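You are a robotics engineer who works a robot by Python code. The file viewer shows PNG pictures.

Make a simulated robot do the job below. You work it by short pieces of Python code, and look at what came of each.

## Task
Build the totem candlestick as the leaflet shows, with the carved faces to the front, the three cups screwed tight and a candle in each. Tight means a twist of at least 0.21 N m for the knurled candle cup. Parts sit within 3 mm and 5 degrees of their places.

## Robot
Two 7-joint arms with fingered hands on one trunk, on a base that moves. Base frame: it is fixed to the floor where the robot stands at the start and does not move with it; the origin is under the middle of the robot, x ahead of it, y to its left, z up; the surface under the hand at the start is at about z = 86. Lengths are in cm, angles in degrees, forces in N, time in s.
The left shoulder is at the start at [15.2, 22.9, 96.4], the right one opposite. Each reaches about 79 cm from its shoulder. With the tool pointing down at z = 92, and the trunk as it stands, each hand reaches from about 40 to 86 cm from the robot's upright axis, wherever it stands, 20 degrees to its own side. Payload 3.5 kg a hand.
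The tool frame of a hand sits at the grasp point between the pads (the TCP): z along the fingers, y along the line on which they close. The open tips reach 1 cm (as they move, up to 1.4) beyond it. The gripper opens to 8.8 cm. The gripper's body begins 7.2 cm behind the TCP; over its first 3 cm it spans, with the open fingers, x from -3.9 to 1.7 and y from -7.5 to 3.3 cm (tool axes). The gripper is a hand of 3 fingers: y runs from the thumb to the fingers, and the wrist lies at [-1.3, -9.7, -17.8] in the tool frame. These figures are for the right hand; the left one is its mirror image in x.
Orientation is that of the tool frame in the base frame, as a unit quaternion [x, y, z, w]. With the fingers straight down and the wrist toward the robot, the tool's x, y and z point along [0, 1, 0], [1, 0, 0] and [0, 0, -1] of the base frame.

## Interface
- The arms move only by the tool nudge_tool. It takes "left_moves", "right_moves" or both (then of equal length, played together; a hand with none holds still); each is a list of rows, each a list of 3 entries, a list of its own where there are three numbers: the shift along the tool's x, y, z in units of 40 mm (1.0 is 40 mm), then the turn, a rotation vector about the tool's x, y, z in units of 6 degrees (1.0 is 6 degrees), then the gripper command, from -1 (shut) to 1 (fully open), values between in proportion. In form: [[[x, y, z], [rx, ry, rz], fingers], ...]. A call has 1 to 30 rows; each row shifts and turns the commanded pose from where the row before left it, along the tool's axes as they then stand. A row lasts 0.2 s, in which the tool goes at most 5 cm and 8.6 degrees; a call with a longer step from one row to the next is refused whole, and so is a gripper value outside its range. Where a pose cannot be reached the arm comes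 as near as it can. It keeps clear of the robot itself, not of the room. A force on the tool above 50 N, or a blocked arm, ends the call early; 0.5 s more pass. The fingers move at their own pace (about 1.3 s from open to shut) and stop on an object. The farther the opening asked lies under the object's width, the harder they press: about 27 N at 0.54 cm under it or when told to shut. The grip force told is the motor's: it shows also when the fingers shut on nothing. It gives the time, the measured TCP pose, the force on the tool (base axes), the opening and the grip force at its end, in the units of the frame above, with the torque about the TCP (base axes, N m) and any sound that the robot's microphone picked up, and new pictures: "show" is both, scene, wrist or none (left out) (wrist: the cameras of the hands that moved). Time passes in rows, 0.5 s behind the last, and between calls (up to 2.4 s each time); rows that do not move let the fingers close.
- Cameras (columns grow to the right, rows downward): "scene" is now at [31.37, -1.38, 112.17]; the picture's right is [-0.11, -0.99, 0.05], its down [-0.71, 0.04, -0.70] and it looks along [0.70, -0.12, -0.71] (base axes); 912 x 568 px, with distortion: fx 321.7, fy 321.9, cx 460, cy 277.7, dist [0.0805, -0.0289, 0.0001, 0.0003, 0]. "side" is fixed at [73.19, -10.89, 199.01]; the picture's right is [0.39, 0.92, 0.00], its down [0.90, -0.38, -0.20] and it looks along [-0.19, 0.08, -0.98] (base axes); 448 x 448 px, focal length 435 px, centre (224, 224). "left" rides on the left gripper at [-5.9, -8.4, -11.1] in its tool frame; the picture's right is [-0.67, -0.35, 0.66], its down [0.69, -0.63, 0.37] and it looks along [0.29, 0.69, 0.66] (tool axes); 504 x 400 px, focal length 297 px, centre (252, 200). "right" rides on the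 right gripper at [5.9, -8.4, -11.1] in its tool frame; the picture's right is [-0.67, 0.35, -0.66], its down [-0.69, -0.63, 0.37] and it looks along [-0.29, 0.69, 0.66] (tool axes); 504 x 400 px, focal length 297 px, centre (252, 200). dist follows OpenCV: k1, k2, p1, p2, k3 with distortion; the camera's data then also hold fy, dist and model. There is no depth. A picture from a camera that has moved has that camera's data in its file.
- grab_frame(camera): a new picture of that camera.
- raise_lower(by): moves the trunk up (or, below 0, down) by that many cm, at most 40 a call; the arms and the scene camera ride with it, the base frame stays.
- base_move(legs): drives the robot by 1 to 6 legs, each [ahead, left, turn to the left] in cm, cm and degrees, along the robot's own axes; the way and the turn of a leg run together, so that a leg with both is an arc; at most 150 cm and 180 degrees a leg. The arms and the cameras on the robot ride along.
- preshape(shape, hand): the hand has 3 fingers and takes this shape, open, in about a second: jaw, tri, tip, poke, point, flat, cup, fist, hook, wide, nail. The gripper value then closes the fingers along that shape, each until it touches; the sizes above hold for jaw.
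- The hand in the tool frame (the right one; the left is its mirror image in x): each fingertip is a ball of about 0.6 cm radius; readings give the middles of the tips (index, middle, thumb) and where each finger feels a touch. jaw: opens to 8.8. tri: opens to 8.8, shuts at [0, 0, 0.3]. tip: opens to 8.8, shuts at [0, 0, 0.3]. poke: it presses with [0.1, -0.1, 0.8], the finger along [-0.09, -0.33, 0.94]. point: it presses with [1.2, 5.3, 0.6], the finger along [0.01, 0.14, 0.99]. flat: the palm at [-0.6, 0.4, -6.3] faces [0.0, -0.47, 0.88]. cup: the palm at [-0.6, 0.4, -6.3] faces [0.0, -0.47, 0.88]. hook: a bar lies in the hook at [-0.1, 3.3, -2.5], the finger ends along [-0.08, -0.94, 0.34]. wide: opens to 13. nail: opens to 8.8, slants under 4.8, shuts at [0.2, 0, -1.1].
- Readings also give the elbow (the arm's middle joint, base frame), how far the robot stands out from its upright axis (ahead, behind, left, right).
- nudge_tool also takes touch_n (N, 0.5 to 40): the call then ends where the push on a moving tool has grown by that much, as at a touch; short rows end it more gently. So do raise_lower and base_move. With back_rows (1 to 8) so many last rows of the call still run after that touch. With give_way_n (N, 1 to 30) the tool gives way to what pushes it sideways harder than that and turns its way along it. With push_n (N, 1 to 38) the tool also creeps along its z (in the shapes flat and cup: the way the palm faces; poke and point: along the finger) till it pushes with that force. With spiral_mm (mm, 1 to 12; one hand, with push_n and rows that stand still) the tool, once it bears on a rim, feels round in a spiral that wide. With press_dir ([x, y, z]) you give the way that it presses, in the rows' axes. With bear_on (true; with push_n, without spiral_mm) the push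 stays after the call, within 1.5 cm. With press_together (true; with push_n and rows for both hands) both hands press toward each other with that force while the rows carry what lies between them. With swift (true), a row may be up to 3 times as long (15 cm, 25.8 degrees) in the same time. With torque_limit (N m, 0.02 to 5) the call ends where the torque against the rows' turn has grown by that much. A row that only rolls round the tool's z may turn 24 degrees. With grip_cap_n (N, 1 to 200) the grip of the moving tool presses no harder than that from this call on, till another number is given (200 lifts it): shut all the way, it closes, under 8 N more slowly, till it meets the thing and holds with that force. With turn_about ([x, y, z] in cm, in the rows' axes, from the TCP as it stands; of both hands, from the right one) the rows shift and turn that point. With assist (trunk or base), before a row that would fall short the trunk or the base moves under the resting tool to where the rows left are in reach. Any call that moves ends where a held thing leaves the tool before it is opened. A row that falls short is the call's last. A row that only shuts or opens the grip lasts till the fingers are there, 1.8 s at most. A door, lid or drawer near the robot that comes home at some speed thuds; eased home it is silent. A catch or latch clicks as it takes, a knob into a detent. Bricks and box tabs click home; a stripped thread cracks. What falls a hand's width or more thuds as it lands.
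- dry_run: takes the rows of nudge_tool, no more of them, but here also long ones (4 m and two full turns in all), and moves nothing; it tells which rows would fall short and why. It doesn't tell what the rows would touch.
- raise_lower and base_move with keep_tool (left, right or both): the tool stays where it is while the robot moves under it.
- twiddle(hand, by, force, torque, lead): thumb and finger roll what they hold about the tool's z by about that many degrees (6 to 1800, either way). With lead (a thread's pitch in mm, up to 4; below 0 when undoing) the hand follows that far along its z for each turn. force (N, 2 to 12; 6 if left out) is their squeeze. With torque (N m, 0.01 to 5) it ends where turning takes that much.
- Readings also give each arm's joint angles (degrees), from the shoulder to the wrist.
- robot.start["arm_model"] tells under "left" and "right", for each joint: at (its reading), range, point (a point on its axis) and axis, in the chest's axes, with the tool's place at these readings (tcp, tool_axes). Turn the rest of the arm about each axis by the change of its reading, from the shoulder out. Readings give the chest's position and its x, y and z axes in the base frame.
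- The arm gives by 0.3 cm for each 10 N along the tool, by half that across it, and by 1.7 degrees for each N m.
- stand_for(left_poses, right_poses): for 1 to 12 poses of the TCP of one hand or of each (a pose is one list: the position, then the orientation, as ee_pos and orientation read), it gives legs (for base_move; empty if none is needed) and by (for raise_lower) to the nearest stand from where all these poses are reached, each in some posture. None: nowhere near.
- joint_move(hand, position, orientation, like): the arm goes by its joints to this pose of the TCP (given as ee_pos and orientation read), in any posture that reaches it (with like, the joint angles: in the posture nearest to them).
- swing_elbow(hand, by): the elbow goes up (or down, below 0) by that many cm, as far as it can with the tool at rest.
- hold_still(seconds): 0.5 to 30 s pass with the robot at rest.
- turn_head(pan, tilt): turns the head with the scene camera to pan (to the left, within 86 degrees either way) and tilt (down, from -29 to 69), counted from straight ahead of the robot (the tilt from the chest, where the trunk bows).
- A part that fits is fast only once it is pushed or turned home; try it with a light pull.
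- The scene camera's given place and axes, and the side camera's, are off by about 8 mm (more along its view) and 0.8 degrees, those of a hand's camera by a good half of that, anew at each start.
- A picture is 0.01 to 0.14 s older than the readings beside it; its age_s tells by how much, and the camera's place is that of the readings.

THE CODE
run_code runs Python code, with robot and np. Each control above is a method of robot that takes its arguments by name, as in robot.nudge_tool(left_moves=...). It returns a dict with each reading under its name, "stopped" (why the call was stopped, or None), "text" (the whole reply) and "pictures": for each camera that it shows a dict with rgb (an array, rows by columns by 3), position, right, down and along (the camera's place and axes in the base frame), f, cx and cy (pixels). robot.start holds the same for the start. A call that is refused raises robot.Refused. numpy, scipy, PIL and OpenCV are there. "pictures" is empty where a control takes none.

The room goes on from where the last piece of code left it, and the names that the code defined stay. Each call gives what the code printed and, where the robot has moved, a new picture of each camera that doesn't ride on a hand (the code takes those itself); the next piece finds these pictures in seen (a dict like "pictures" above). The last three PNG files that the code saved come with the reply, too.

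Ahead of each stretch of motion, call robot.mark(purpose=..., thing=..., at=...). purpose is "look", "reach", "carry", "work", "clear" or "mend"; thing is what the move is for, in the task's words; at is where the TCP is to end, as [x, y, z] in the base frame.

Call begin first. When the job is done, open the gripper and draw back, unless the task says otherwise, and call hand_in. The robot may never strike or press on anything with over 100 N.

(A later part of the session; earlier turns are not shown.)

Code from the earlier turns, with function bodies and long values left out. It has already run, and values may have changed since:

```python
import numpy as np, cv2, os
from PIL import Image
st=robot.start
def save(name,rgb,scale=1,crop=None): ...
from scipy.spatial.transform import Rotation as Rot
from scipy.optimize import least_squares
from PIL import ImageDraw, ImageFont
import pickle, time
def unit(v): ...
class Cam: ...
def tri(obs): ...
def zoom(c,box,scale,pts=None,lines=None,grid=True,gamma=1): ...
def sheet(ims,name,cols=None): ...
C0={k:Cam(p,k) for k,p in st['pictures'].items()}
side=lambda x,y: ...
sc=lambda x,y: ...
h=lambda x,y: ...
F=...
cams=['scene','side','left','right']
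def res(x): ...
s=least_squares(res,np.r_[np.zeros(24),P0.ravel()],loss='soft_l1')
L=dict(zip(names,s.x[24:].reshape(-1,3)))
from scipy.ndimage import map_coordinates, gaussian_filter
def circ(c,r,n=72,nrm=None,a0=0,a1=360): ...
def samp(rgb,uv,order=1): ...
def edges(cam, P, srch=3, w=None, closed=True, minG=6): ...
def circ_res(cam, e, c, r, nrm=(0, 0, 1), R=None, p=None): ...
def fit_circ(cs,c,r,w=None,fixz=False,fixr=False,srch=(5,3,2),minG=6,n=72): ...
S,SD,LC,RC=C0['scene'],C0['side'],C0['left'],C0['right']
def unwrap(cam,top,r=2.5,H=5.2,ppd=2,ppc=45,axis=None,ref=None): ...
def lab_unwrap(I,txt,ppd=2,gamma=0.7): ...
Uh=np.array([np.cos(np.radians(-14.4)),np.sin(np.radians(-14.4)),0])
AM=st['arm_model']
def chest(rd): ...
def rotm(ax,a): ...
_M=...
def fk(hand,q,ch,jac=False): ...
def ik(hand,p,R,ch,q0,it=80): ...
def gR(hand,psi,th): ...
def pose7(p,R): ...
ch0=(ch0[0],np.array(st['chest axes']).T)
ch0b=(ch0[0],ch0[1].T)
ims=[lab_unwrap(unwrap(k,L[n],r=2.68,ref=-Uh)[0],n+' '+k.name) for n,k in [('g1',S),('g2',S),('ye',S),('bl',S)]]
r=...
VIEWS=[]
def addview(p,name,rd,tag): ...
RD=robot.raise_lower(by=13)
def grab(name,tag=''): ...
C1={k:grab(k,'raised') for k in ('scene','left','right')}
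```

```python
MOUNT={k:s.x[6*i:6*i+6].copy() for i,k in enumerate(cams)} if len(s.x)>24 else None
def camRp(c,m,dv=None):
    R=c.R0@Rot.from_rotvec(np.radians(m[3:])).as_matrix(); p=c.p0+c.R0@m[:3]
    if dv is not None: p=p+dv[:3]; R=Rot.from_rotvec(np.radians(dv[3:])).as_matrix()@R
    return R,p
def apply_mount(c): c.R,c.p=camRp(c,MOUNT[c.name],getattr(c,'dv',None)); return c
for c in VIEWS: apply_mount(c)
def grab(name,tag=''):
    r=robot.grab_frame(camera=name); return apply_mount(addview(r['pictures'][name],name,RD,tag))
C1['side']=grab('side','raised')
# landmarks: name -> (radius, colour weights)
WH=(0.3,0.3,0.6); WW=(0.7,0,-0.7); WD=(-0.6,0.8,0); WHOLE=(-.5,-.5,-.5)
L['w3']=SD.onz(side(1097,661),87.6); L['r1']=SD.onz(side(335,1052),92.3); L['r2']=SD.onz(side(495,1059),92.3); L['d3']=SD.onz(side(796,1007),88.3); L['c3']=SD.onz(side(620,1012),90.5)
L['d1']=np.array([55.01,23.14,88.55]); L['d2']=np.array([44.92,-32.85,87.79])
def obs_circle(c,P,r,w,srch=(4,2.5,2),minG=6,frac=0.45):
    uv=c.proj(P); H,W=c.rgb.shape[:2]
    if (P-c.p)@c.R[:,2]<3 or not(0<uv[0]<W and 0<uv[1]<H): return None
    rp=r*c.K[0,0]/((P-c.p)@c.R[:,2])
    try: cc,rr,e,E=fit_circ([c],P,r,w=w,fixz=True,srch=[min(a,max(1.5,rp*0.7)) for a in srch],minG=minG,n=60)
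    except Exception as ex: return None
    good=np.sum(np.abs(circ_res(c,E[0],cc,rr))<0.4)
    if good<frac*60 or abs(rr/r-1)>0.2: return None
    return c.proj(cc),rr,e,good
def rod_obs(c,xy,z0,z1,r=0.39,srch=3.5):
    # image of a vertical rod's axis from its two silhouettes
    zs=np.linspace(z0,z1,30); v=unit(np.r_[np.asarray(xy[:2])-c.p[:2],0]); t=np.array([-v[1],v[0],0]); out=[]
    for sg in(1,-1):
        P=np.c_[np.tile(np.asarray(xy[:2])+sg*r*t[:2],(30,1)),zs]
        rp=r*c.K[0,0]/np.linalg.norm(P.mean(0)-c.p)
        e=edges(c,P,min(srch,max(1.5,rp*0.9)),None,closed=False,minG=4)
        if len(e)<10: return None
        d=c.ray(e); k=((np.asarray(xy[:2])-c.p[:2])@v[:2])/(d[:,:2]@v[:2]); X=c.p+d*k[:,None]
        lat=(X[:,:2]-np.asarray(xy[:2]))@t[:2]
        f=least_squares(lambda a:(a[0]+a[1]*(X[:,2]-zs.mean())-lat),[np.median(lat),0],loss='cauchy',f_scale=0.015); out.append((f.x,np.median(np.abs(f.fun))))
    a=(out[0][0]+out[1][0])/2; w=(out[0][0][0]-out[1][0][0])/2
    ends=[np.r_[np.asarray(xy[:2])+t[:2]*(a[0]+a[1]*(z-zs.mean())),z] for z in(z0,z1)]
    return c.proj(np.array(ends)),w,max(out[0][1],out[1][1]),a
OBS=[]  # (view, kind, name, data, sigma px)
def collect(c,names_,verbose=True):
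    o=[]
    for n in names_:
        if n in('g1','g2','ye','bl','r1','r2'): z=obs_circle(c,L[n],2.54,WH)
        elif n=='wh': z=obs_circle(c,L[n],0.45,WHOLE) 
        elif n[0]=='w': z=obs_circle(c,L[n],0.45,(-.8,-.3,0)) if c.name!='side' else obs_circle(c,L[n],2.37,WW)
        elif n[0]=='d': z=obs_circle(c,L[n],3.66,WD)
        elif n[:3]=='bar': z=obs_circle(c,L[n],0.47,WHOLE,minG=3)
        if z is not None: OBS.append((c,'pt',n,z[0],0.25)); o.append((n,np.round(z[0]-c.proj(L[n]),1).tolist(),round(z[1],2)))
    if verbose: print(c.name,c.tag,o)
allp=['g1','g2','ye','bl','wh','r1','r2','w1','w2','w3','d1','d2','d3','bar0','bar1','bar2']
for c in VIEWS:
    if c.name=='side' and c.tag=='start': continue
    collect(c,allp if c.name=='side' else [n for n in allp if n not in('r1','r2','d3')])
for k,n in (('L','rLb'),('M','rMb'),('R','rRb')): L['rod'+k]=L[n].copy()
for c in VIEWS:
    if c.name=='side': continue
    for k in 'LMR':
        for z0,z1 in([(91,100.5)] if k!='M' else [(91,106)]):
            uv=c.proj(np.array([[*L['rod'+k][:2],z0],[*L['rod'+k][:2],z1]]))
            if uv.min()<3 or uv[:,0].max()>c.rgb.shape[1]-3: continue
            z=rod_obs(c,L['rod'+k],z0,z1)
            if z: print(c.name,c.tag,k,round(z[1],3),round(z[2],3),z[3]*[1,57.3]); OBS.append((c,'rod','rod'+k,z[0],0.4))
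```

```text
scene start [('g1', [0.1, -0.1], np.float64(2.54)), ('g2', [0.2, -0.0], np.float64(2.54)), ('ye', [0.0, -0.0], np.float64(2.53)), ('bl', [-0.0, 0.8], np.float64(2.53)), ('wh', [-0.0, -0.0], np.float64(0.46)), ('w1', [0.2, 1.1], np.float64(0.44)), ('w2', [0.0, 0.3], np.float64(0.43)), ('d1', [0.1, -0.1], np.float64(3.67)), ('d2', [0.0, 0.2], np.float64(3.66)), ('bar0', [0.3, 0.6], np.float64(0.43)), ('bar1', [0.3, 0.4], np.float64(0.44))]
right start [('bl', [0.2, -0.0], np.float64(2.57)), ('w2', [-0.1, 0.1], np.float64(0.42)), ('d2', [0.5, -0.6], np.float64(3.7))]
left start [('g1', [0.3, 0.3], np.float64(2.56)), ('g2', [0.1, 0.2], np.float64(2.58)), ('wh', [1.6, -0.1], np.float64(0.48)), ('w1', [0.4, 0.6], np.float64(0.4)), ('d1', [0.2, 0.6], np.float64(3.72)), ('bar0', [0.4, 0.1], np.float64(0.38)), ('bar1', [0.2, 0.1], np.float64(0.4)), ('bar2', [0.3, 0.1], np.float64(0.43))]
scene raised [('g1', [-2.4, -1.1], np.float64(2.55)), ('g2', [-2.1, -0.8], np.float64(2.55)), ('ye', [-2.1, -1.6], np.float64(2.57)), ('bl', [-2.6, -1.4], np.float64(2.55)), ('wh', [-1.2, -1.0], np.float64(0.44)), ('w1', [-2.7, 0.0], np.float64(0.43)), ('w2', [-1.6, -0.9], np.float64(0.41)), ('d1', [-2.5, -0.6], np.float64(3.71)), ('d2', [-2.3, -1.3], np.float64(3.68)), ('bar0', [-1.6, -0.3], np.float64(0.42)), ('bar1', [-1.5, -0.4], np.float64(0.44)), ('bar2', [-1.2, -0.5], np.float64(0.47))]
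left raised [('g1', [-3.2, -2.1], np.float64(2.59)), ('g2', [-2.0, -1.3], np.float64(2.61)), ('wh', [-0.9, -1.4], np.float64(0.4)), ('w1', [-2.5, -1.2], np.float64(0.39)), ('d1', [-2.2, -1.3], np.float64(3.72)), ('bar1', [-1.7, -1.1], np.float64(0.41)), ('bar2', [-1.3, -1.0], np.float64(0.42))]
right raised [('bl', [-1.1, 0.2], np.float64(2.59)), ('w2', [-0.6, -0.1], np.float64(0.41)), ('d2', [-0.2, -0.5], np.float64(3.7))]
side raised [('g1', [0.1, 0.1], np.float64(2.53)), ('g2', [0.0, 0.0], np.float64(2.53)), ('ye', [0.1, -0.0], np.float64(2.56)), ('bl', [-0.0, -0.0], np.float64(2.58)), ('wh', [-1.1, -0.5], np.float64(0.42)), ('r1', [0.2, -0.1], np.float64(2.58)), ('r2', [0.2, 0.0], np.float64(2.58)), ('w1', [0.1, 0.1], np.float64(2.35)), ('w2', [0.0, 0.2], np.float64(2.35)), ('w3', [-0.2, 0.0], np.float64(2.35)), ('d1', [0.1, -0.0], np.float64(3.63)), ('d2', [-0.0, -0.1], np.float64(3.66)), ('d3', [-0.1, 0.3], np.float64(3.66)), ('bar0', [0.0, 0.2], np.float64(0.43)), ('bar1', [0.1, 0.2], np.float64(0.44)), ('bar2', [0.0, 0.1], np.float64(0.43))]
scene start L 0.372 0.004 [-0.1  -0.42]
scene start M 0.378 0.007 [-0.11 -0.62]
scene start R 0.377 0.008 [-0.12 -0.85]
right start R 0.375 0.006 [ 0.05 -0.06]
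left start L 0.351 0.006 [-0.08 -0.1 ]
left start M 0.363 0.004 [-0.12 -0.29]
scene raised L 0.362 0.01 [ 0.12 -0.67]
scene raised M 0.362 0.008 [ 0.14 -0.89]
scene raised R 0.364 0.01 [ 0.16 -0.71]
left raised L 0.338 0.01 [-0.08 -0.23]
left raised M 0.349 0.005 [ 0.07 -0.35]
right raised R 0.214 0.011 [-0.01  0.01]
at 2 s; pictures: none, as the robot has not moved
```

```python
from scipy.sparse import lil_matrix
SIG={'scene':(0.5,0.5),'side':(0.5,0.5),'left':(0.28,0.28),'right':(0.28,0.28)}
OBS=[o for o in OBS if not(o[0].name=='right' and o[0].tag=='raised' and o[1]=='rod')]
for n in('lfBL','lfBR','lfTR'):
    for k,uv in F[n].items(): OBS.append((C0[k],'pt',n,np.array(uv),0.8))
for n in('c1','c2'):
    for k,uv in F[n].items(): OBS.append((C0[k],'pt',n,np.array(uv),1.5))
GROUPS=[['g1','g2','ye','bl','wh','r1','r2'],['w1','w2','w3'],['d1','d2','d3'],['bar0','bar1','bar2'],['c1','c2'],['lfBL','lfBR']]
EXTRA=[]
def solve(vs=(0.04,0.06),verbose=True,loss='soft_l1'):
    ns=sorted({o[2] for o in OBS if o[1] in('pt','rod')}); vw=[]
    for o in OBS:
        if o[0] not in vw: vw.append(o[0])
    ni={n:24+3*i for i,n in enumerate(ns)}; b=24+3*len(ns); vi={id(c):b+6*i for i,c in enumerate(vw)}; ci={k:6*i for i,k in enumerate(cams)}
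    x0=np.r_[np.concatenate([MOUNT[k] for k in cams]),np.concatenate([L[n] for n in ns]),np.concatenate([getattr(c,'dv',np.zeros(6)) for c in vw])]
    def f(x,dep=None):
        r=[]
        def add(v,ix):
            v=np.atleast_1d(v); r.append(v)
            if dep is not None: dep.extend([ix]*len(v))
        rg=lambda a,n:list(range(a,a+n))
        for k in cams: m=x[ci[k]:ci[k]+6]; add(np.r_[m[:3]/SIG[k][0]/[1,1,1.5],m[3:]/SIG[k][1]],rg(ci[k],6))
        cp={}
        for c in vw:
            dv=x[vi[id(c)]:vi[id(c)]+6]; cp[id(c)]=camRp(c,x[ci[c.name]:ci[c.name]+6],dv)
            k_=0.05 if c.name=='side' else getattr(c,'loose',1)
            add(np.r_[dv[:3]/vs[0]/k_,dv[3:]/vs[1]/k_],rg(vi[id(c)],6))
        for c,kind,n,d,sg in OBS:
            R,p=cp[id(c)]; ix=rg(ci[c.name],6)+rg(vi[id(c)],6)
            if kind=='pt': add((c.proj(x[ni[n]:ni[n]+3],R,p)-d)/sg,ix+rg(ni[n],3))
            elif kind=='fix': add((c.proj(n,R,p)-d)/sg,ix)
            else:
                P=x[ni[n]:ni[n]+3]; dd=c.norm(d)@R.T; v=P[:2]-p[:2]
                add((dd[:,0]*v[1]-dd[:,1]*v[0])/np.linalg.norm(v)*c.K[0,0]/sg,ix+rg(ni[n],3))
        for g in GROUPS:
            g=[n for n in g if n in ni]; z=np.array([x[ni[n]+2] for n in g])
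            if len(g)>1: add((z-z.mean())/0.01,[ni[n]+2 for n in g])
        g=lambda n:x[ni[n]:ni[n]+3]
        add((g('rodL')+g('rodR')-2*g('rodM'))[:2]/0.005,rg(ni['rodL'],3)+rg(ni['rodM'],3)+rg(ni['rodR'],3))
        for k in 'LMR': add(g('rod'+k)[2]-89.5,rg(ni['rod'+k],3))
        add((g('bar0')+g('bar2')-2*g('bar1'))[:2]/0.005,rg(ni['bar0'],3)+rg(ni['bar1'],3)+rg(ni['bar2'],3))
        add((np.linalg.norm(g('bar0')-g('bar2'))-np.linalg.norm(g('rodL')-g('rodR')))/0.005,rg(ni['bar0'],3)+rg(ni['bar2'],3)+rg(ni['rodL'],3)+rg(ni['rodR'],3))
        for n,k,v,sg in EXTRA:
            if n in ni: add((g(n)[k]-v)/sg,rg(ni[n],3))
        return np.concatenate(r)
    dep=[]; r0=f(x0,dep); Sp=lil_matrix((len(r0),len(x0)))
    for i,ix in enumerate(dep): Sp[i,ix]=1
    from scipy.optimize._numdiff import approx_derivative, group_columns
    Sp=Sp.tocsr(); grp=group_columns(Sp); x=x0.copy()
    for it in range(12):
        r=f(x); J=approx_derivative(f,x,method='2-point',abs_step=1e-5,f0=r,sparsity=(Sp,grp)).toarray()
        w=1/np.sqrt(1+(r/2)**2) if it>1 else np.ones_like(r)
        H=J.T@(J*w[:,None])+1e-6*np.eye(len(x)); dx=-np.linalg.solve(H,J.T@(w*r)); x+=dx
        if np.abs(dx).max()<2e-3 and it>2: break
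    sd=np.sqrt(np.diag(np.linalg.inv(H))); r=f(x)
    for k in cams: MOUNT[k]=x[ci[k]:ci[k]+6].copy()
    for n in ns: L[n]=x[ni[n]:ni[n]+3].copy()
    for c in vw: c.dv=x[vi[id(c)]:vi[id(c)]+6].copy()
    for c in VIEWS: apply_mount(c)
    if verbose:
        print('rms',np.sqrt(np.mean(r**2)),len(r),len(x))
        for k in cams: print(k,MOUNT[k],sd[ci[k]:ci[k]+6])
        for c in vw[-8:]: print(c.name,c.tag,c.dv)
        for n in ns: print(n,L[n],sd[ni[n]:ni[n]+3])
        for c,kind,n,d,sg in OBS:
            if kind=='pt':
                e=c.proj(L[n])-d
                if np.abs(e).max()>3*sg: print('  out',c.name,c.tag,n,e)
t=time.time(); solve(); print(time.time()-t)
d=L['rodL']-L['rodR']; print(np.linalg.norm(d)/2,np.degrees(np.arctan2(d[1],d[0]))-90)
```

```text
rms 0.45517155360279343 268 144
scene [-0.08 -0.65  0.64 -0.14  0.28 -0.66] [0.2  0.17 0.22 0.09 0.13 0.12]
side [-0.   -0.01 -0.63 -0.57 -0.09 -0.06] [0.36 0.39 0.32 0.2  0.18 0.17]
left [ 0.03  0.02  0.9  -0.77  0.42 -0.07] [0.2  0.19 0.23 0.14 0.11 0.14]
right [ 0.03  0.17 -0.53 -0.1   0.16 -0.05] [0.2  0.19 0.23 0.18 0.16 0.17]
scene start [ 0.01 -0.   -0.01  0.01  0.02 -0.  ]
right start [-0.01  0.01  0.    0.01  0.01  0.01]
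left start [ 0.04  0.01  0.03  0.04 -0.07 -0.  ]
scene raised [-0.    0.    0.01 -0.02 -0.01  0.  ]
left raised [-0.04 -0.01 -0.04 -0.04  0.11  0.01]
right raised [ 0.01 -0.01  0.   -0.02 -0.01 -0.01]
side raised [ 0.  0.  0.  0. -0. -0.]
side start [-0. -0.  0. -0.  0.  0.]
bar0 [78.   13.72 87.52] [0.3  0.23 0.23]
bar1 [87.62 11.21 87.52] [0.32 0.24 0.23]
bar2 [97.24  8.7  87.52] [0.34 0.26 0.23]
bl [ 34.33 -26.93  91.95] [0.22 0.2  0.2 ]
c1 [ 37.97 -11.35  90.18] [0.24 0.24 0.33]
c2 [70.2   9.68 90.18] [0.41 0.27 0.33]
d1 [55.09 23.34 87.89] [0.25 0.22 0.21]
d2 [ 45.04 -33.05  87.89] [0.23 0.21 0.21]
d3 [91.08 -6.75 87.89] [0.32 0.25 0.21]
g1 [39.99  8.32 91.95] [0.22 0.2  0.2 ]
g2 [65.47 18.99 91.95] [0.27 0.22 0.2 ]
lfBL [67.    6.51 87.07] [0.3  0.23 0.24]
lfBR [ 56.3  -33.71  87.07] [0.27 0.24 0.24]
lfTR [ 70.87 -37.73 112.76] [0.3  0.24 0.23]
r1 [ 82.19 -32.84  91.95] [0.3  0.25 0.2 ]
r2 [ 86.22 -24.31  91.95] [0.3  0.24 0.2 ]
rodL [53.15  8.06 89.5 ] [0.25 0.2  1.  ]
rodM [50.72 -1.58 89.5 ] [0.24 0.19 1.  ]
rodR [ 48.29 -11.22  89.5 ] [0.23 0.19 1.  ]
w1 [44.25 14.82 87.09] [0.23 0.21 0.21]
w2 [ 53.11 -24.44  87.09] [0.24 0.2  0.21]
w3 [79.25 19.66 87.09] [0.31 0.25 0.21]
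wh [44.85 23.1  91.95] [0.24 0.21 0.2 ]
ye [38.6  -3.02 91.95] [0.21 0.19 0.2 ]
2.7453513145446777
9.941774297053483 -14.167702448287542
at 2 s; pictures: none, as the robot has not moved
```

```python
def tool(rd,hand):
    return np.array(rd[hand+'_ee_pos'],float),Rot.from_quat(rd[hand+'_orientation']).as_matrix()
def sph(c,P,r):
    return c.proj(circ(P,r,24,nrm=P-c.p))
S1=C1['scene']; ims=[]
for c,hd in((S1,'left'),(C1['left'],'left'),(C1['right'],'right')):
    p,R=tool(c.rd,hd); T=[p+R@np.array(t) for t in c.rd[hd+'_fingertips']]
    if c is S1: boxes=[(180,130,310,235)]
    else: boxes=[tuple(np.r_[c.proj(T[0])-35,c.proj(T[0])+35]),tuple(np.r_[c.proj(T[2])-45,c.proj(T[2])+35])]
    for b in boxes: ims.append(zoom(c,b,(520/(b[2]-b[0])),lines=[np.r_[sph(c,t,0.6),sph(c,t,0.6)[:1]] for t in T],gamma=0.6))
sheet(ims,'a.png',3)
def cl(c,P): u=c.proj(P); return np.r_[u,u[:1]]
ims=[]
for c,n,b in((S,'w1',(145,372,245,458)),(S,'w2',(605,272,675,325)),(S,'w3',(243,160,295,190))):
    ims.append(zoom(c,b,600/(b[2]-b[0]),lines=[cl(c,circ(L[n],2.37)),cl(c,circ(L[n]-[0,0,0.3],2.37))]))
for c,n,b in((S,'c1',(545,420,620,500)),(S,'c2',(305,172,355,225)),(S,'d1',(75,258,200,340))):
    ims.append(zoom(c,b,600/(b[2]-b[0])))
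sheet(ims,'b.png',3)
```

```text
at 2 s; pictures: a.png, b.png
```

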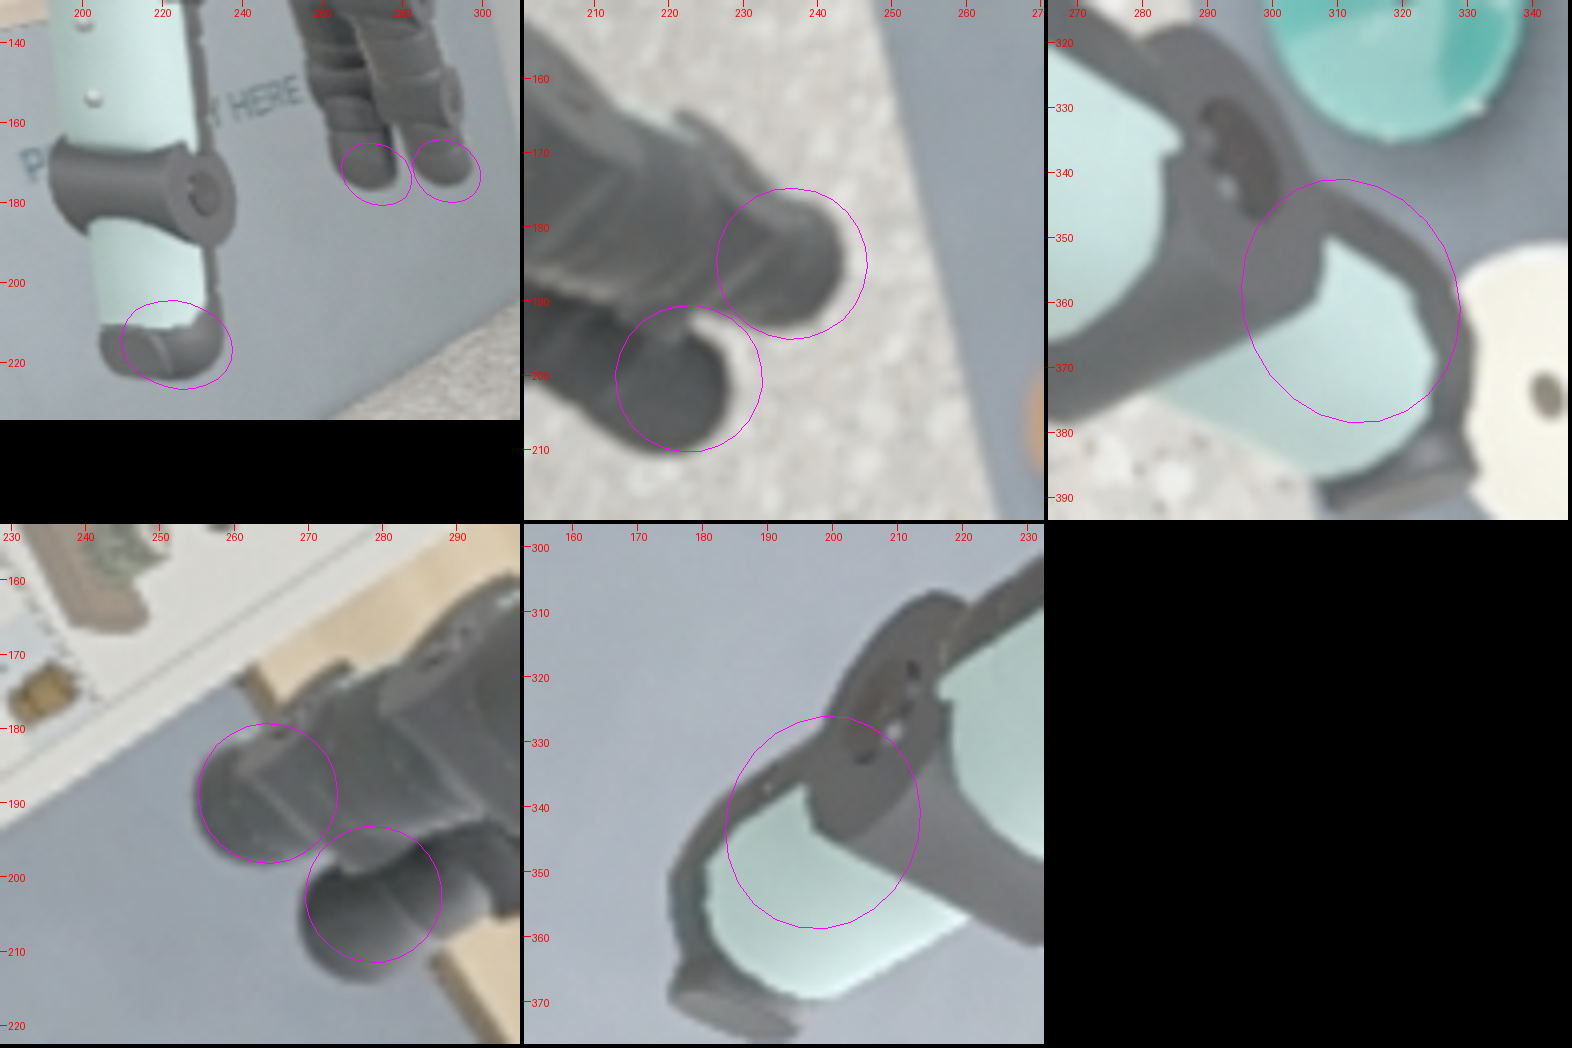

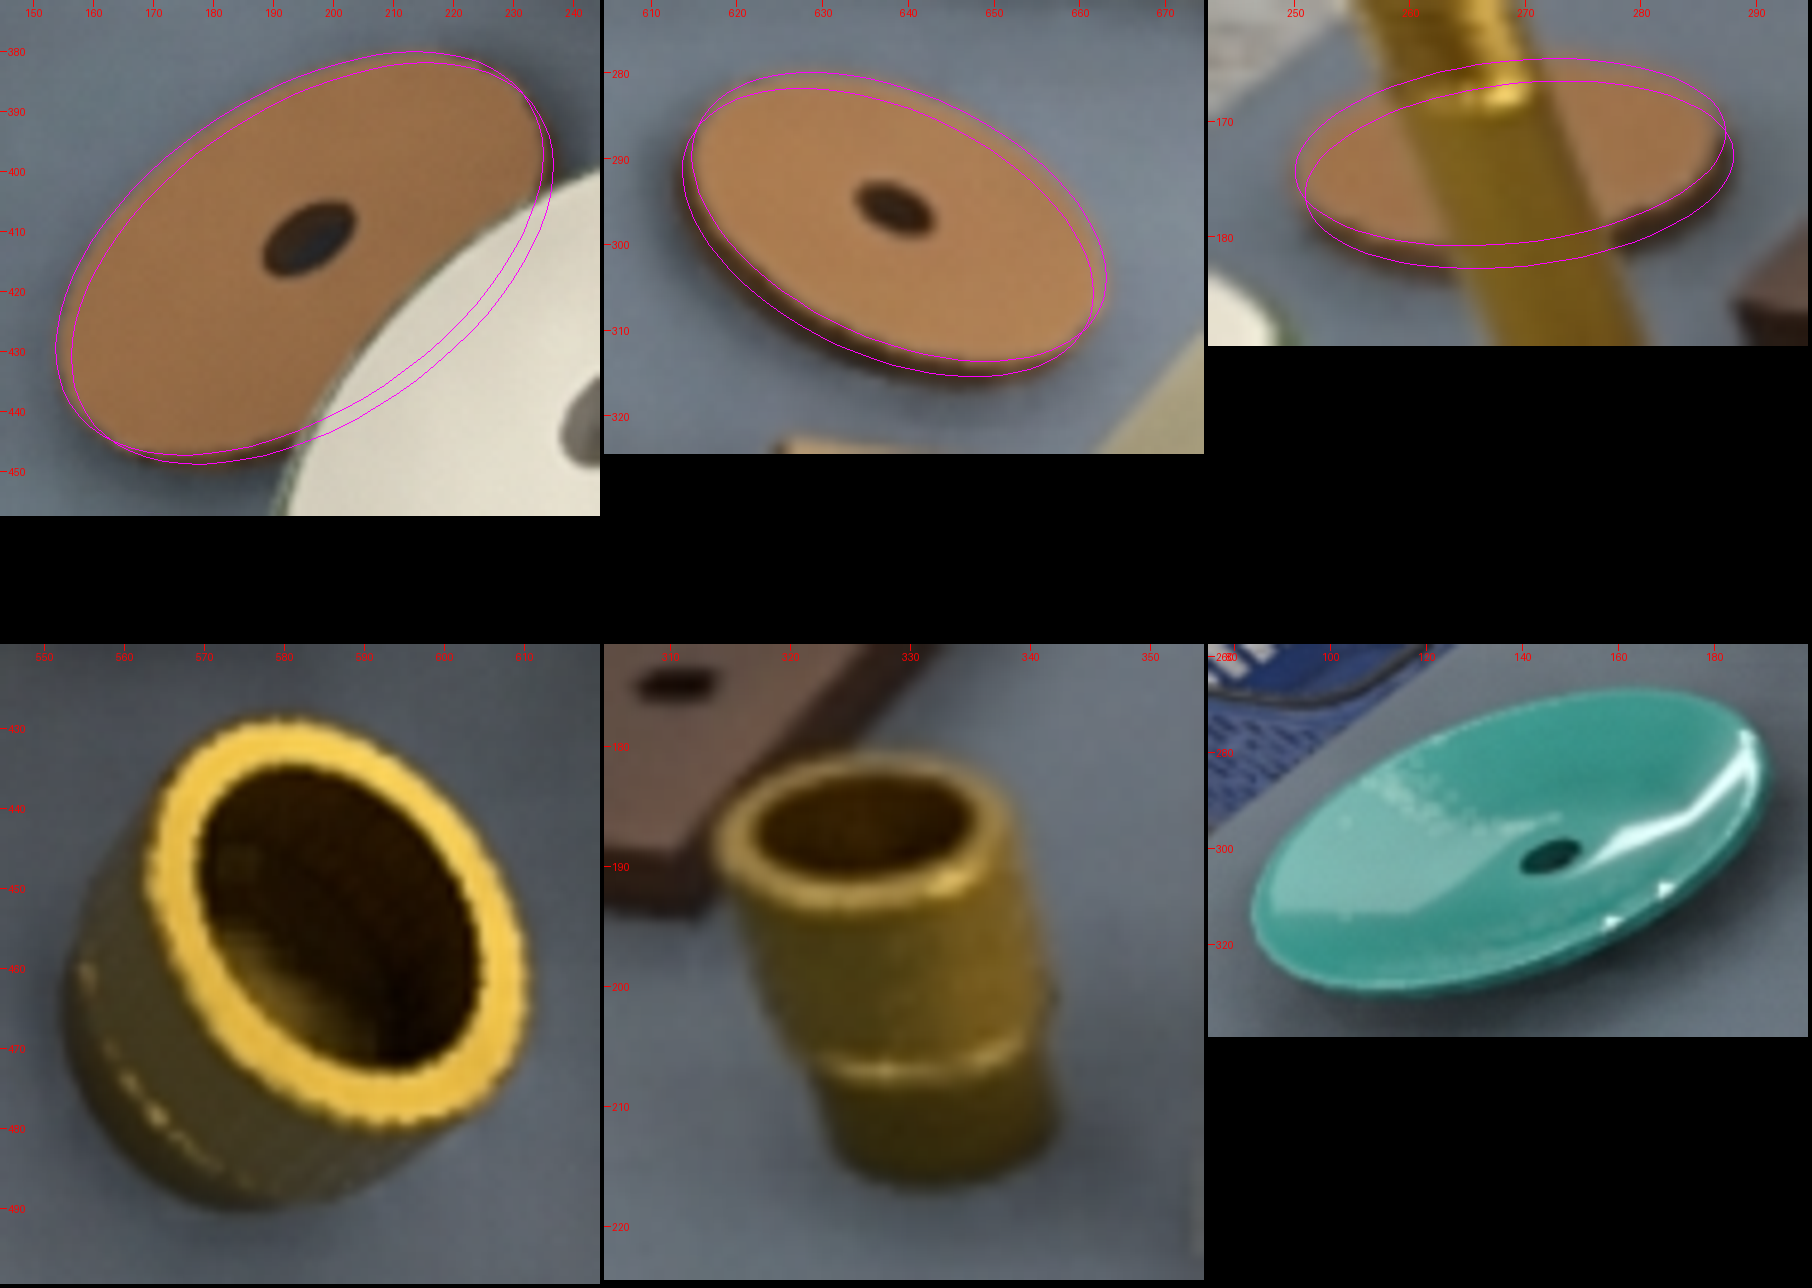

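```python
ZT=86.7
yawT=-14.17; Uh=np.array([np.cos(np.radians(yawT)),np.sin(np.radians(yawT)),0]); Vh=np.array([-Uh[1],Uh[0],0]); O=np.r_[L['rodM'][:2],0]
def uvz(P): P=np.asarray(P)-O; return np.stack([P@Uh,P@Vh,P[...,2]],-1)
def xyz(u,v,z): return O+u*Uh+v*Vh+np.array([0,0,z])
def on_axis(c,uv,xy):
    d=c.ray(uv); k=((np.asarray(xy[:2])-c.p[:2])@d[:2])/(d[:2]@d[:2]); return c.p+k*d
for k,uv in(('M',(414.7,43)),('L',(254,137)),('R',(590,181))): print('tip',k,on_axis(S,uv,L['rod'+k]))
print('thread', [on_axis(S,(415,y),L['rodM']-0.38*unit(np.r_[L['rodM'][:2]-S.p[:2],0]))[2] for y in(49.5,88)])
SD1=C1['side']
for nm,a,b in[('FL',sc(497,430),side(857,427)),('FR',sc(989,497),side(407,495)),('NR',sc(1021,673),side(384,333)),('NL',sc(385,573),side(829,268))]:
    print('base',nm,uvz(tri([(S,a),(SD1,b)])))
for nm,a,b in[('rackFL',sc(1067,550),side(349,456)),('cand1',sc(1238,470),side(282,398)),('cand2',sc(1323,606),side(270,305)),('cand3',sc(1457,824),side(258,208))]:
    print(nm,uvz(tri([(S,a),(SD1,b)])),tri([(S,a),(SD1,b)]))
for b in[side(272,465),side(247,220),side(316,212)]: print('rack',uvz(SD1.onz(b,88.8)))
for n in('tFL',side(1042,76)),('tBL',side(1248,1060)),('tF',side(0,222)): print(n[0],uvz(SD1.onz(n[1],ZT)))
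for b in[side(216,960),side(879,866)]: print('foot',uvz(SD1.onz(b,ZT+0.3)))
print('lfTL',uvz(SD1.onz(side(944,816),112.76)))
for n in sorted(L): print(n,uvz(L[n]))
for b in[side(970,628),side(1020,623),side(1046,1061),side(1098,1056)]: print('bar',uvz(SD1.onz(b,87.52)))
sheet([zoom(SD,(80,0,300,190),4,gamma=0.6),zoom(SD1,(80,0,300,190),4,gamma=0.6)],'a.png')
for z in(20,30):
    print(z,[SD.onz(p,z)[:2] for p in[(105,25),(185,3),(148,165),(236,147)]])
```

```text
tip M [ 50.72  -1.55 108.74]
tip L [ 53.18   8.01 103.23]
tip R [ 48.31 -11.18 103.24]
thread [np.float64(108.57196658567217), np.float64(107.05501382490822)]
base FL [ 5.35 14.9  88.79]
base FR [  5.44 -14.66  88.98]
base NR [ -5.34 -14.68  89.14]
base NL [-5.28 14.77 89.03]
rackFL [  2.29 -18.15  89.02] [ 48.49 -19.74  89.02]
cand1 [ -0.04 -20.41  97.77] [ 45.69 -21.36  97.77]
cand2 [ -5.92 -20.51  97.61] [ 39.96 -20.01  97.61]
cand3 [-12.   -20.45  97.77] [ 34.08 -18.47  97.77]
rack [  2.18 -22.95  88.8 ]
rack [-14.47 -22.75  88.8 ]
rack [-14.33 -18.16  88.8 ]
tFL [-17.25  32.07  86.7 ]
tBL [47.76 31.97 86.7 ]
tF [-17.58 -39.66  86.7 ]
foot [ 32.32 -30.2   87.  ]
foot [32.92 11.53 87.  ]
lfTL [ 29.07  11.63 112.76]
bar0 [22.71 21.51 87.52]
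bar1 [32.65 21.43 87.52]
bar2 [42.59 21.35 87.52]
bl [ -9.68 -28.6   91.95]
c1 [ -9.97 -12.59  90.18]
c2 [16.14 15.68 90.18]
c3 [38.34 -5.72 90.5 ]
d1 [-1.86 25.22 87.89]
d2 [  2.2  -31.91  87.89]
d3 [40.4   4.86 87.89]
g1 [-12.83   6.96  91.95]
g2 [ 9.27 23.55 91.95]
lfBL [13.8  11.83 87.07]
lfBR [ 13.27 -29.79  87.07]
lfTR [ 28.38 -30.12 112.76]
r1 [ 38.17 -22.61  91.95]
r2 [ 39.99 -13.36  91.95]
rLb [-0.08  9.96 89.74]
rLt [  0.01   9.83 103.47]
rMb [-0.04  0.05 89.59]
rMt [ -0.    -0.12 108.79]
rRb [-0.14 -9.82 89.56]
rRt [  0.08 -10.04 103.15]
rodL [-0.    9.94 89.5 ]
rodM [ 0.   0.  89.5]
rodR [ 0.   -9.94 89.5 ]
w1 [-10.29  14.31  87.09]
w2 [  7.92 -21.59  87.09]
w3 [22.46 27.57 87.09]
wh [-11.73  22.49  91.95]
ye [-11.39  -4.37  91.95]
bar [19.19 19.87 87.52]
bar [19.35 23.1  87.52]
bar [45.79 19.49 87.52]
bar [45.98 22.69 87.52]
20 [array([-67.43, -11.77]), array([-63.76,  26.62]), array([  3.73, -17.6 ]), array([10.93, 20.69])]
30 [array([-59.59, -11.73]), array([-56.13,  24.53]), array([  7.6 , -17.23]), array([14.4 , 18.93])]
at 2 s; pictures: a.png
```

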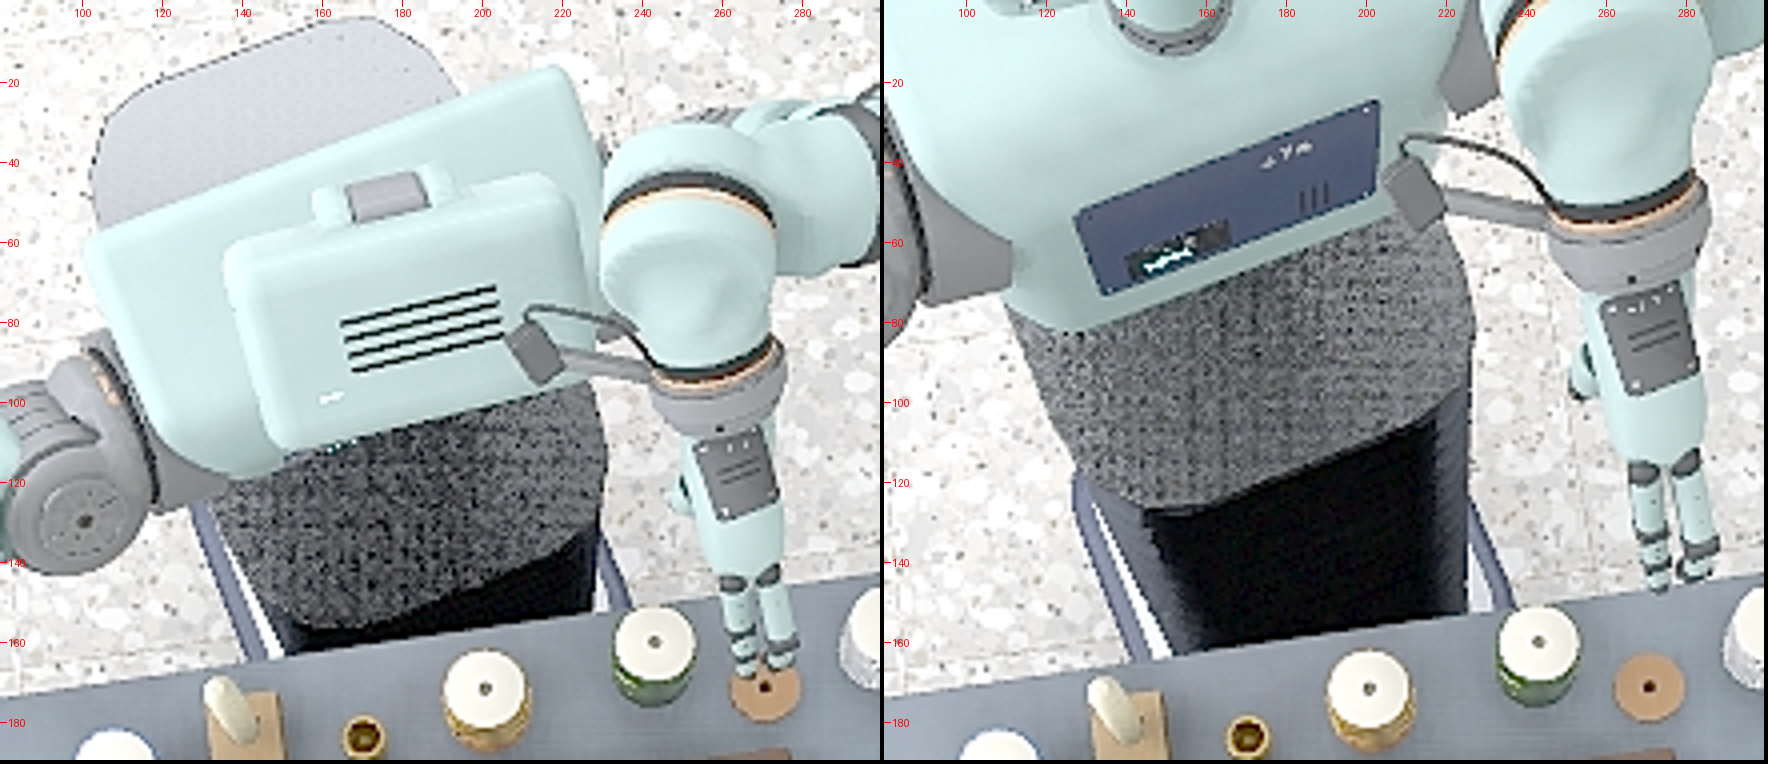

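```python
ZT=86.6; ZB=89.1; TIP={'L':103.23,'M':108.74,'R':103.23}
def hand_spheres(hand,w):
    a=w/2+0.6; S_=[]
    def chain(P,n=3):
        for p,q in zip(P[:-1],P[1:]):
            for t in np.linspace(0,1,n,endpoint=False): S_.append(np.array(p)*(1-t)+np.array(q)*t)
        S_.append(np.array(P[-1],float))
    chain([(0,-a-0.1,0.1,0.7),(0,-a-0.1-0.6*(1-w/8.8),-1.4,0.85),(0.1,-(0.55*a+1.7),-3.6,1.0),(0.3,-3.0,-6.8,1.7)])
    chain([(0.5,a,0.25,0.6),(0.7,0.8*a+1.3,-1.5,0.75),(0.9,0.5*a+2.0,-3.8,0.9),(1.0,2.2,-6.5,1.0)])
    chain([(-0.9,a,0.3,0.6),(-1.1,0.8*a+1.3,-1.5,0.75),(-1.3,0.5*a+2.0,-3.8,0.9),(-1.4,2.2,-6.5,1.0)])
    nf=len(S_)
    S_+=[(-1.1,0.4,-9.0,2.8),(-1.1,-2.2,-9.6,2.8),(-1.1,-4.6,-10.4,2.9),(-1.3,-6.2,-13.2,3.6),(-1.3,-9.7,-17.8,4.3),(6.2,-9.1,-11.8,1.7),(3.5,-7.7,-12.2,1.0)]
    A=np.array(S_,float)
    if hand=='left': A[:,0]*=-1
    return A,nf
WORLD={}
def cyl(P,r,z0,z1): return('cyl',np.array(P[:2],float),r,z0,z1)
def box(c,half,R): return('box',np.array(c,float),np.array(half,float),R)
RT=np.array([Uh,Vh,[0,0,1.]]).T
def build_world():
    W={}
    W['table']=box(xyz(15.2,-48,ZT-2),(32.6,80,2),RT); W['base']=box(xyz(0,0,(ZT+ZB)/2),(5.5,15,(ZB-ZT)/2),RT)
    for k in 'LMR': W['rod'+k]=cyl(L['rod'+k],0.4,ZB,TIP[k])
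    for n in('g1','g2','wh','ye','bl','r1','r2'): W[n]=cyl(L[n],2.75,ZT,92.0)
    for n in('w1','w2','w3'): W[n]=cyl(L[n],2.4,ZT,87.1)
    for n in('d1','d2','d3'): W[n]=cyl(L[n],3.7,ZT,87.9)
    for n in('c1','c2','c3'): W[n]=cyl(L[n],1.5,ZT,90.3)
    W['rack']=box(xyz(-6.05,-20.5,87.8),(8.4,2.4,1.2),RT); W['bar']=box(xyz(32.6,21.4,87.05),(13.3,1.6,0.5),RT)
    for i,u in enumerate((0,-6,-12)): W['k%d'%(i+1)]=cyl(xyz(u,-20.5,0),1.05,ZT,98.5)
    a=xyz(13.5,-9.1,87.0); b=xyz(28.7,-9.1,112.8); e=unit(b-a); W['leaf']=box((a+b)/2,(np.linalg.norm(b-a)/2,21,0.4),np.array([e,Vh,np.cross(e,Vh)]).T)
    W['foot']=box(xyz(23,-9.1,ZT+0.2),(10,21,0.3),RT)
    for v in(-21.5,3.0): W['strut%d'%v]=box(xyz(26,v,95),(5,0.4,9),RT)
    return W
WORLD=build_world()
def sdist(ob,P):
    if ob[0]=='cyl':
        d=np.stack([np.linalg.norm(P[:,:2]-ob[1],axis=1)-ob[2],np.maximum(ob[3]-P[:,2],P[:,2]-ob[4])],1)
    else: d=np.abs((P-ob[1])@ob[3])-ob[2]
    return np.linalg.norm(np.maximum(d,0),axis=1)+np.minimum(d.max(1),0)
def clearance(hand,p,R,w,skip=(),pts=None,held=None,W=None,k=1):
    A,nf=hand_spheres(hand,w); P=p+A[:,:3]@R.T; r=A[:,3]
    if pts is not None:
        t=np.linspace(0,1,7)[:,None]; P=np.r_[P,pts[5]*(1-t)+pts[3]*t,pts[3]*(1-t)+pts[1]*t]; r=np.r_[r,np.full(7,4.3),np.full(7,5.2)]
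    if held is not None: P=np.r_[P,p+held[:,:3]@R.T]; r=np.r_[r,held[:,3]]
    out=[]
    for n,ob in (W or WORLD).items():
        if n in skip: continue
        d=sdist(ob,P)-r; i=d.argmin(); out.append((round(float(d[i]),1),n,int(i)))
    out.sort(); return out[0] if k==1 else out[:k]
def chest_at(x,y,hd,rs):
    pit=np.radians(max(24.7-1.012*rs,0)); Rz=rotm([0,0,1],np.radians(hd))
    return np.array([x,y,0])+Rz@np.array([-2.6+30*np.sin(pit),0,67.5+rs+30*np.cos(pit)]), Rz@rotm([0,1,0],pit)
SEEDS={'left':[np.array(RD['left_joint angles']),np.array([90,70,-40,90,120,-70,60.]),np.array([60,40,-30,70,60,-60,30.]),np.array([70,40,-30,60,-60,60,-30.])],
       'right':[np.array(RD['right_joint angles']),np.array([90,70,-40,90,120,-70,60.]),np.array([60,40,-30,70,60,-60,30.]),np.array([70,40,-30,60,-60,60,-30.])]}
print(fk('left',[90,70,-40,90,120,-70,60.],chest(RD))[0],fk('right',[90,70,-40,90,120,-70,60.],chest(RD))[0])
def reach(hand,p,R,ch):
    best=None
    for q0 in SEEDS[hand]:
        q,e,pts=ik(hand,p,R,ch,q0)
        if best is None or e<best[1]: best=(q,e,pts)
        if e<0.05: break
    return best
F2=xyz(-48,0,0); chF=chest_at(F2[0],F2[1],yawT,13)
def scan(hand,P,th,w,skip,ch,psis=range(-90,91,15),hd=yawT):
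    o=[]
    for ps in psis:
        R=gR(hand,ps+hd,th); q,e,pts=reach(hand,np.array(P),R,ch); c=clearance(hand,np.array(P),R,w,skip)
        o.append('%d:%s%.1f%s'%(ps,'' if e<0.1 else 'X',c[0],c[1] if c[0]<1.5 else ''))
    return ' '.join(o)
for hand,n,z,w in[('left','w1',87.4,6.2),('left','w3',87.4,6.2),('right','w2',87.4,6.2),('left','wh',90,7.5),('left','g2',90,7.5),('left','g1',90,7.5),('right','g1',90,7.5),('right','bl',90,7.5),('right','ye',90,7.5)]:
    print(hand,n,scan(hand,[*L[n][:2],z],30,w,(n,'table'),chF))
for hand,k in[('left','L'),('left','M'),('right','M'),('right','R'),('left','R')]:
    for z in(90,TIP[k]+5): print(hand,k,z,scan(hand,[*L['rod'+k][:2],z],30,6,('base',),chF))
```

```text
[ 59.17  15.3  119.52] [ 59.17 -15.48 119.51]
left w1 -90:0.6g1 -75:0.4base -60:-0.2base -45:-0.5base -30:-0.7base -15:-0.5base 0:X-0.2base 15:X-0.2wh 30:X-0.3wh 45:X-0.2wh 60:X-0.2wh 75:0.1wh 90:-0.1g1
left w3 -90:X-0.2bar -75:X0.2bar -60:X0.5bar -45:X1.0bar -30:X1.6 -15:2.5 0:3.4 15:2.9 30:1.9 45:1.1bar 60:0.6bar 75:0.2bar 90:-0.0bar
right w2 -90:-1.8rodR -75:-2.0k1 -60:-3.6k1 -45:-1.7k1 -30:0.2k1 -15:0.5k1 0:0.5foot 15:0.3foot 30:0.3foot 45:0.6foot 60:1.1foot 75:0.9leaf 90:-0.6leaf
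left wh -90:2.1 -75:2.2 -60:2.7 -45:3.2 -30:2.9 -15:2.3 0:X2.0 15:X2.0 30:X2.5 45:X2.8 60:X3.5 75:X2.9 90:X2.5
left g2 -90:X3.5 -75:3.2 -60:3.3 -45:3.7 -30:3.4 -15:3.0 0:3.1 15:3.5 30:4.2 45:4.8 60:4.3 75:2.9 90:-0.4rodL
left g1 -90:2.0 -75:3.0 -60:3.1 -45:2.5 -30:2.1 -15:X2.1 0:X2.2 15:X2.5 30:X2.6 45:X2.0 60:1.8 75:1.9 90:2.3
right g1 -90:2.5 -75:3.0 -60:2.8 -45:2.7 -30:2.8 -15:2.5 0:2.2 15:2.1 30:2.1 45:2.5 60:2.1 75:1.8 90:-0.8rodM
right bl -90:X0.8rack -75:X1.0rack -60:X1.3rack -45:X2.0 -30:X2.8 -15:3.9 0:3.8 15:3.6 30:2.6 45:1.9 60:1.3rack 75:1.1rack 90:0.8rack
right ye -90:1.8 -75:1.5 -60:1.1c1 -45:1.5 -30:X1.5 -15:X1.2base 0:X0.9base 15:X0.8base 30:1.0base 45:1.3base 60:1.9 75:1.9 90:-0.3rodR
left L 90 -90:1.8 -75:1.8 -60:1.8 -45:1.8 -30:1.8 -15:1.8 0:1.8 15:1.8 30:1.8 45:1.8 60:1.8 75:1.0rodM 90:-1.1rodM
left L 108.23 -90:4.7 -75:4.8 -60:4.8 -45:4.8 -30:4.8 -15:4.8 0:4.8 15:4.8 30:4.8 45:4.8 60:4.8 75:4.8 90:4.8
left M 90 -90:-1.1rodL -75:0.0rodL -60:-0.3rodL -45:-2.9rodL -30:-2.5rodL -15:0.1rodL 0:1.3rodL 15:1.5 30:1.8 45:1.8 60:1.8 75:1.0rodR 90:-1.1rodR
left M 113.74 -90:4.8 -75:4.8 -60:4.8 -45:4.8 -30:4.8 -15:4.8 0:4.8 15:4.8 30:4.8 45:4.8 60:4.8 75:4.8 90:4.8
right M 90 -90:-1.1rodL -75:1.0rodL -60:1.8 -45:1.8 -30:1.8 -15:1.5 0:1.3rodR 15:0.1rodR 30:-2.5rodR 45:-2.9rodR 60:-0.3rodR 75:0.0rodR 90:-1.1rodR
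right M 113.74 -90:4.8 -75:4.8 -60:4.8 -45:4.8 -30:4.8 -15:4.8 0:4.8 15:4.8 30:4.8 45:4.8 60:4.8 75:4.8 90:4.8
right R 90 -90:-1.1rodM -75:1.0rodM -60:1.8 -45:1.8 -30:1.8 -15:1.1k2 0:-0.7k2 15:-0.9k2 30:-1.2k1 45:-1.3k1 60:-0.0k1 75:1.8 90:1.8
right R 108.23 -90:4.8 -75:4.8 -60:4.8 -45:4.8 -30:4.8 -15:4.8 0:4.8 15:4.8 30:4.8 45:4.8 60:4.8 75:4.8 90:4.7
left R 90 -90:-1.1rodM -75:0.0rodM -60:-0.3rodM -45:-2.9rodM -30:-2.5rodM -15:0.1rodM 0:1.3rodM 15:1.5 30:1.8 45:1.8 60:1.8 75:1.8 90:0.7k2
left R 108.23 -90:4.8 -75:4.8 -60:4.8 -45:4.8 -30:4.8 -15:4.8 0:4.8 15:4.8 30:4.8 45:4.3 60:4.2 75:4.3 90:4.7
at 2 s; pictures: none, as the robot has not moved
```

```python
rng=np.random.default_rng(0)
def reach(hand,p,R,ch,n=6):
    best=None; rg=_M[hand]['rg']
    for q0 in SEEDS[hand]+[rng.uniform(rg[:,0]*0.8,rg[:,1]*0.8) for i in range(n)]:
        q,e,pts=ik(hand,p,R,ch,q0,it=50)
        if best is None or e<best[1]: best=(q,e,pts)
        if e<0.05: break
    return best
for (u_,v_,rs) in[(-48,0,13),(-48,0,18),(-50,4,13)]:
    F_=xyz(u_,v_,0); ch=chest_at(F_[0],F_[1],yawT,rs); print('stand',u_,v_,rs)
    for hand,n,z,w in[('left','w1',87.4,5.8),('right','w1',87.4,5.8),('left','w3',87.4,6.2),('left','wh',90,7.5),('right','wh',90,7.5)]:
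        print(hand,n,scan(hand,[*L[n][:2],z],30,w,(n,'table'),ch,psis=range(-60,76,15)))
for hand,P,ps in[('left',[*L['wh'][:2],90],15),('left',[*L['wh'][:2],90],-30),('right',[*L['wh'][:2],90],-15),('right',[*L['rodM'][:2],113],-27),('left',[*L['rodM'][:2],113],15),('right',[*L['bl'][:2],90],15)]:
    q,e,pts=reach(hand,np.array(P),gR(hand,ps+yawT,30),chF); print(hand,P,ps,q,round(e,2),pts[3])
```

```text
stand -48 0 13
left w1 -60:-0.2base -45:-0.5base -30:-0.5base -15:-0.4base 0:X-0.1base 15:X-0.2wh 30:X-0.3wh 45:X-0.2wh 60:X-0.2wh 75:0.2wh
right w1 -60:-0.7g1 -45:-0.7g1 -30:-0.4g1 -15:-0.2g1 0:-0.1base 15:-0.4base 30:-0.5base 45:-0.4base 60:0.2g1 75:-0.8rodM
left w3 -60:X0.5bar -45:X1.0bar -30:X1.6 -15:2.5 0:3.4 15:2.9 30:1.9 45:1.1bar 60:0.6bar 75:0.2bar
left wh -60:2.7 -45:3.2 -30:2.9 -15:2.3 0:X2.0 15:X2.0 30:X2.5 45:X2.8 60:X3.5 75:X2.9
right wh -60:2.2 -45:2.7 -30:3.4 -15:2.9 0:2.5 15:2.0 30:2.0 45:2.3 60:2.9 75:0.2rodL
stand -48 0 18
left w1 -60:-0.2base -45:-0.5base -30:-0.5base -15:-0.4base 0:-0.1base 15:-0.2wh 30:-0.3wh 45:-0.2wh 60:-0.2wh 75:0.2wh
right w1 -60:-0.7g1 -45:-0.7g1 -30:-0.4g1 -15:-0.2g1 0:-0.1base 15:-0.4base 30:-0.5base 45:-0.4base 60:0.2g1 75:-0.8rodM
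left w3 -60:X0.5bar -45:X1.0bar -30:X1.6 -15:X2.5 0:3.4 15:2.9 30:1.9 45:1.1bar 60:0.6bar 75:0.2bar
left wh -60:2.7 -45:3.2 -30:2.9 -15:2.3 0:2.0 15:2.0 30:X2.5 45:X2.8 60:X3.5 75:X2.9
right wh -60:X2.2 -45:2.7 -30:3.4 -15:2.9 0:2.5 15:2.0 30:2.0 45:2.3 60:2.9 75:0.2rodL
stand -50 4 13
left w1 -60:-0.2base -45:-0.5base -30:-0.5base -15:-0.4base 0:X-0.1base 15:X-0.2wh 30:X-0.3wh 45:X-0.2wh 60:-0.2wh 75:0.2wh
right w1 -60:-0.7g1 -45:-0.7g1 -30:-0.4g1 -15:-0.2g1 0:-0.1base 15:-0.4base 30:-0.5base 45:-0.4base 60:0.2g1 75:-0.8rodM
left w3 -60:X0.5bar -45:X1.0bar -30:X1.6 -15:2.5 0:3.4 15:2.9 30:1.9 45:1.1bar 60:0.6bar 75:0.2bar
left wh -60:2.7 -45:3.2 -30:2.9 -15:2.3 0:X2.0 15:X2.0 30:X2.5 45:X2.8 60:X3.5 75:X2.9
right wh -60:2.2 -45:2.7 -30:3.4 -15:2.9 0:2.5 15:2.0 30:2.0 45:2.3 60:2.9 75:0.2rodL
left [np.float64(44.85346786689598), np.float64(23.101879626052728), 90] 15 [-64.   113.9   53.67 142.    44.31 -36.98 127.85] 3.06 [ 29.63  57.17 118.9 ]
left [np.float64(44.85346786689598), np.float64(23.101879626052728), 90] -30 [ 88.53 107.35 -99.45 136.1  127.02 -24.11   4.99] 0.0 [ 30.2   57.73 118.24]
right [np.float64(44.85346786689598), np.float64(23.101879626052728), 90] -15 [  72.87   -8.95  -64.32  100.08   61.32 -137.67  169.88] 0.0 [32.18 -7.79 94.67]
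right [np.float64(50.72020017540601), np.float64(-1.5765275039682425), 113] -27 [ 123.09   52.65  -71.96  117.23  108.34 -106.27  164.6 ] 0.01 [ 28.82 -30.25 126.03]
left [np.float64(50.72020017540601), np.float64(-1.5765275039682425), 113] 15 [137.91  59.02 -92.2  118.08 102.8  -74.7  142.48] 0.01 [ 41.22  36.83 130.98]
right [np.float64(34.331559977459555), np.float64(-26.932681929345318), 90] 15 [ 63.73 115.03 -78.24 132.76 134.13 -18.55   1.24] 0.01 [  1.04 -42.84 119.87]
at 2 s; pictures: none, as the robot has not moved
```

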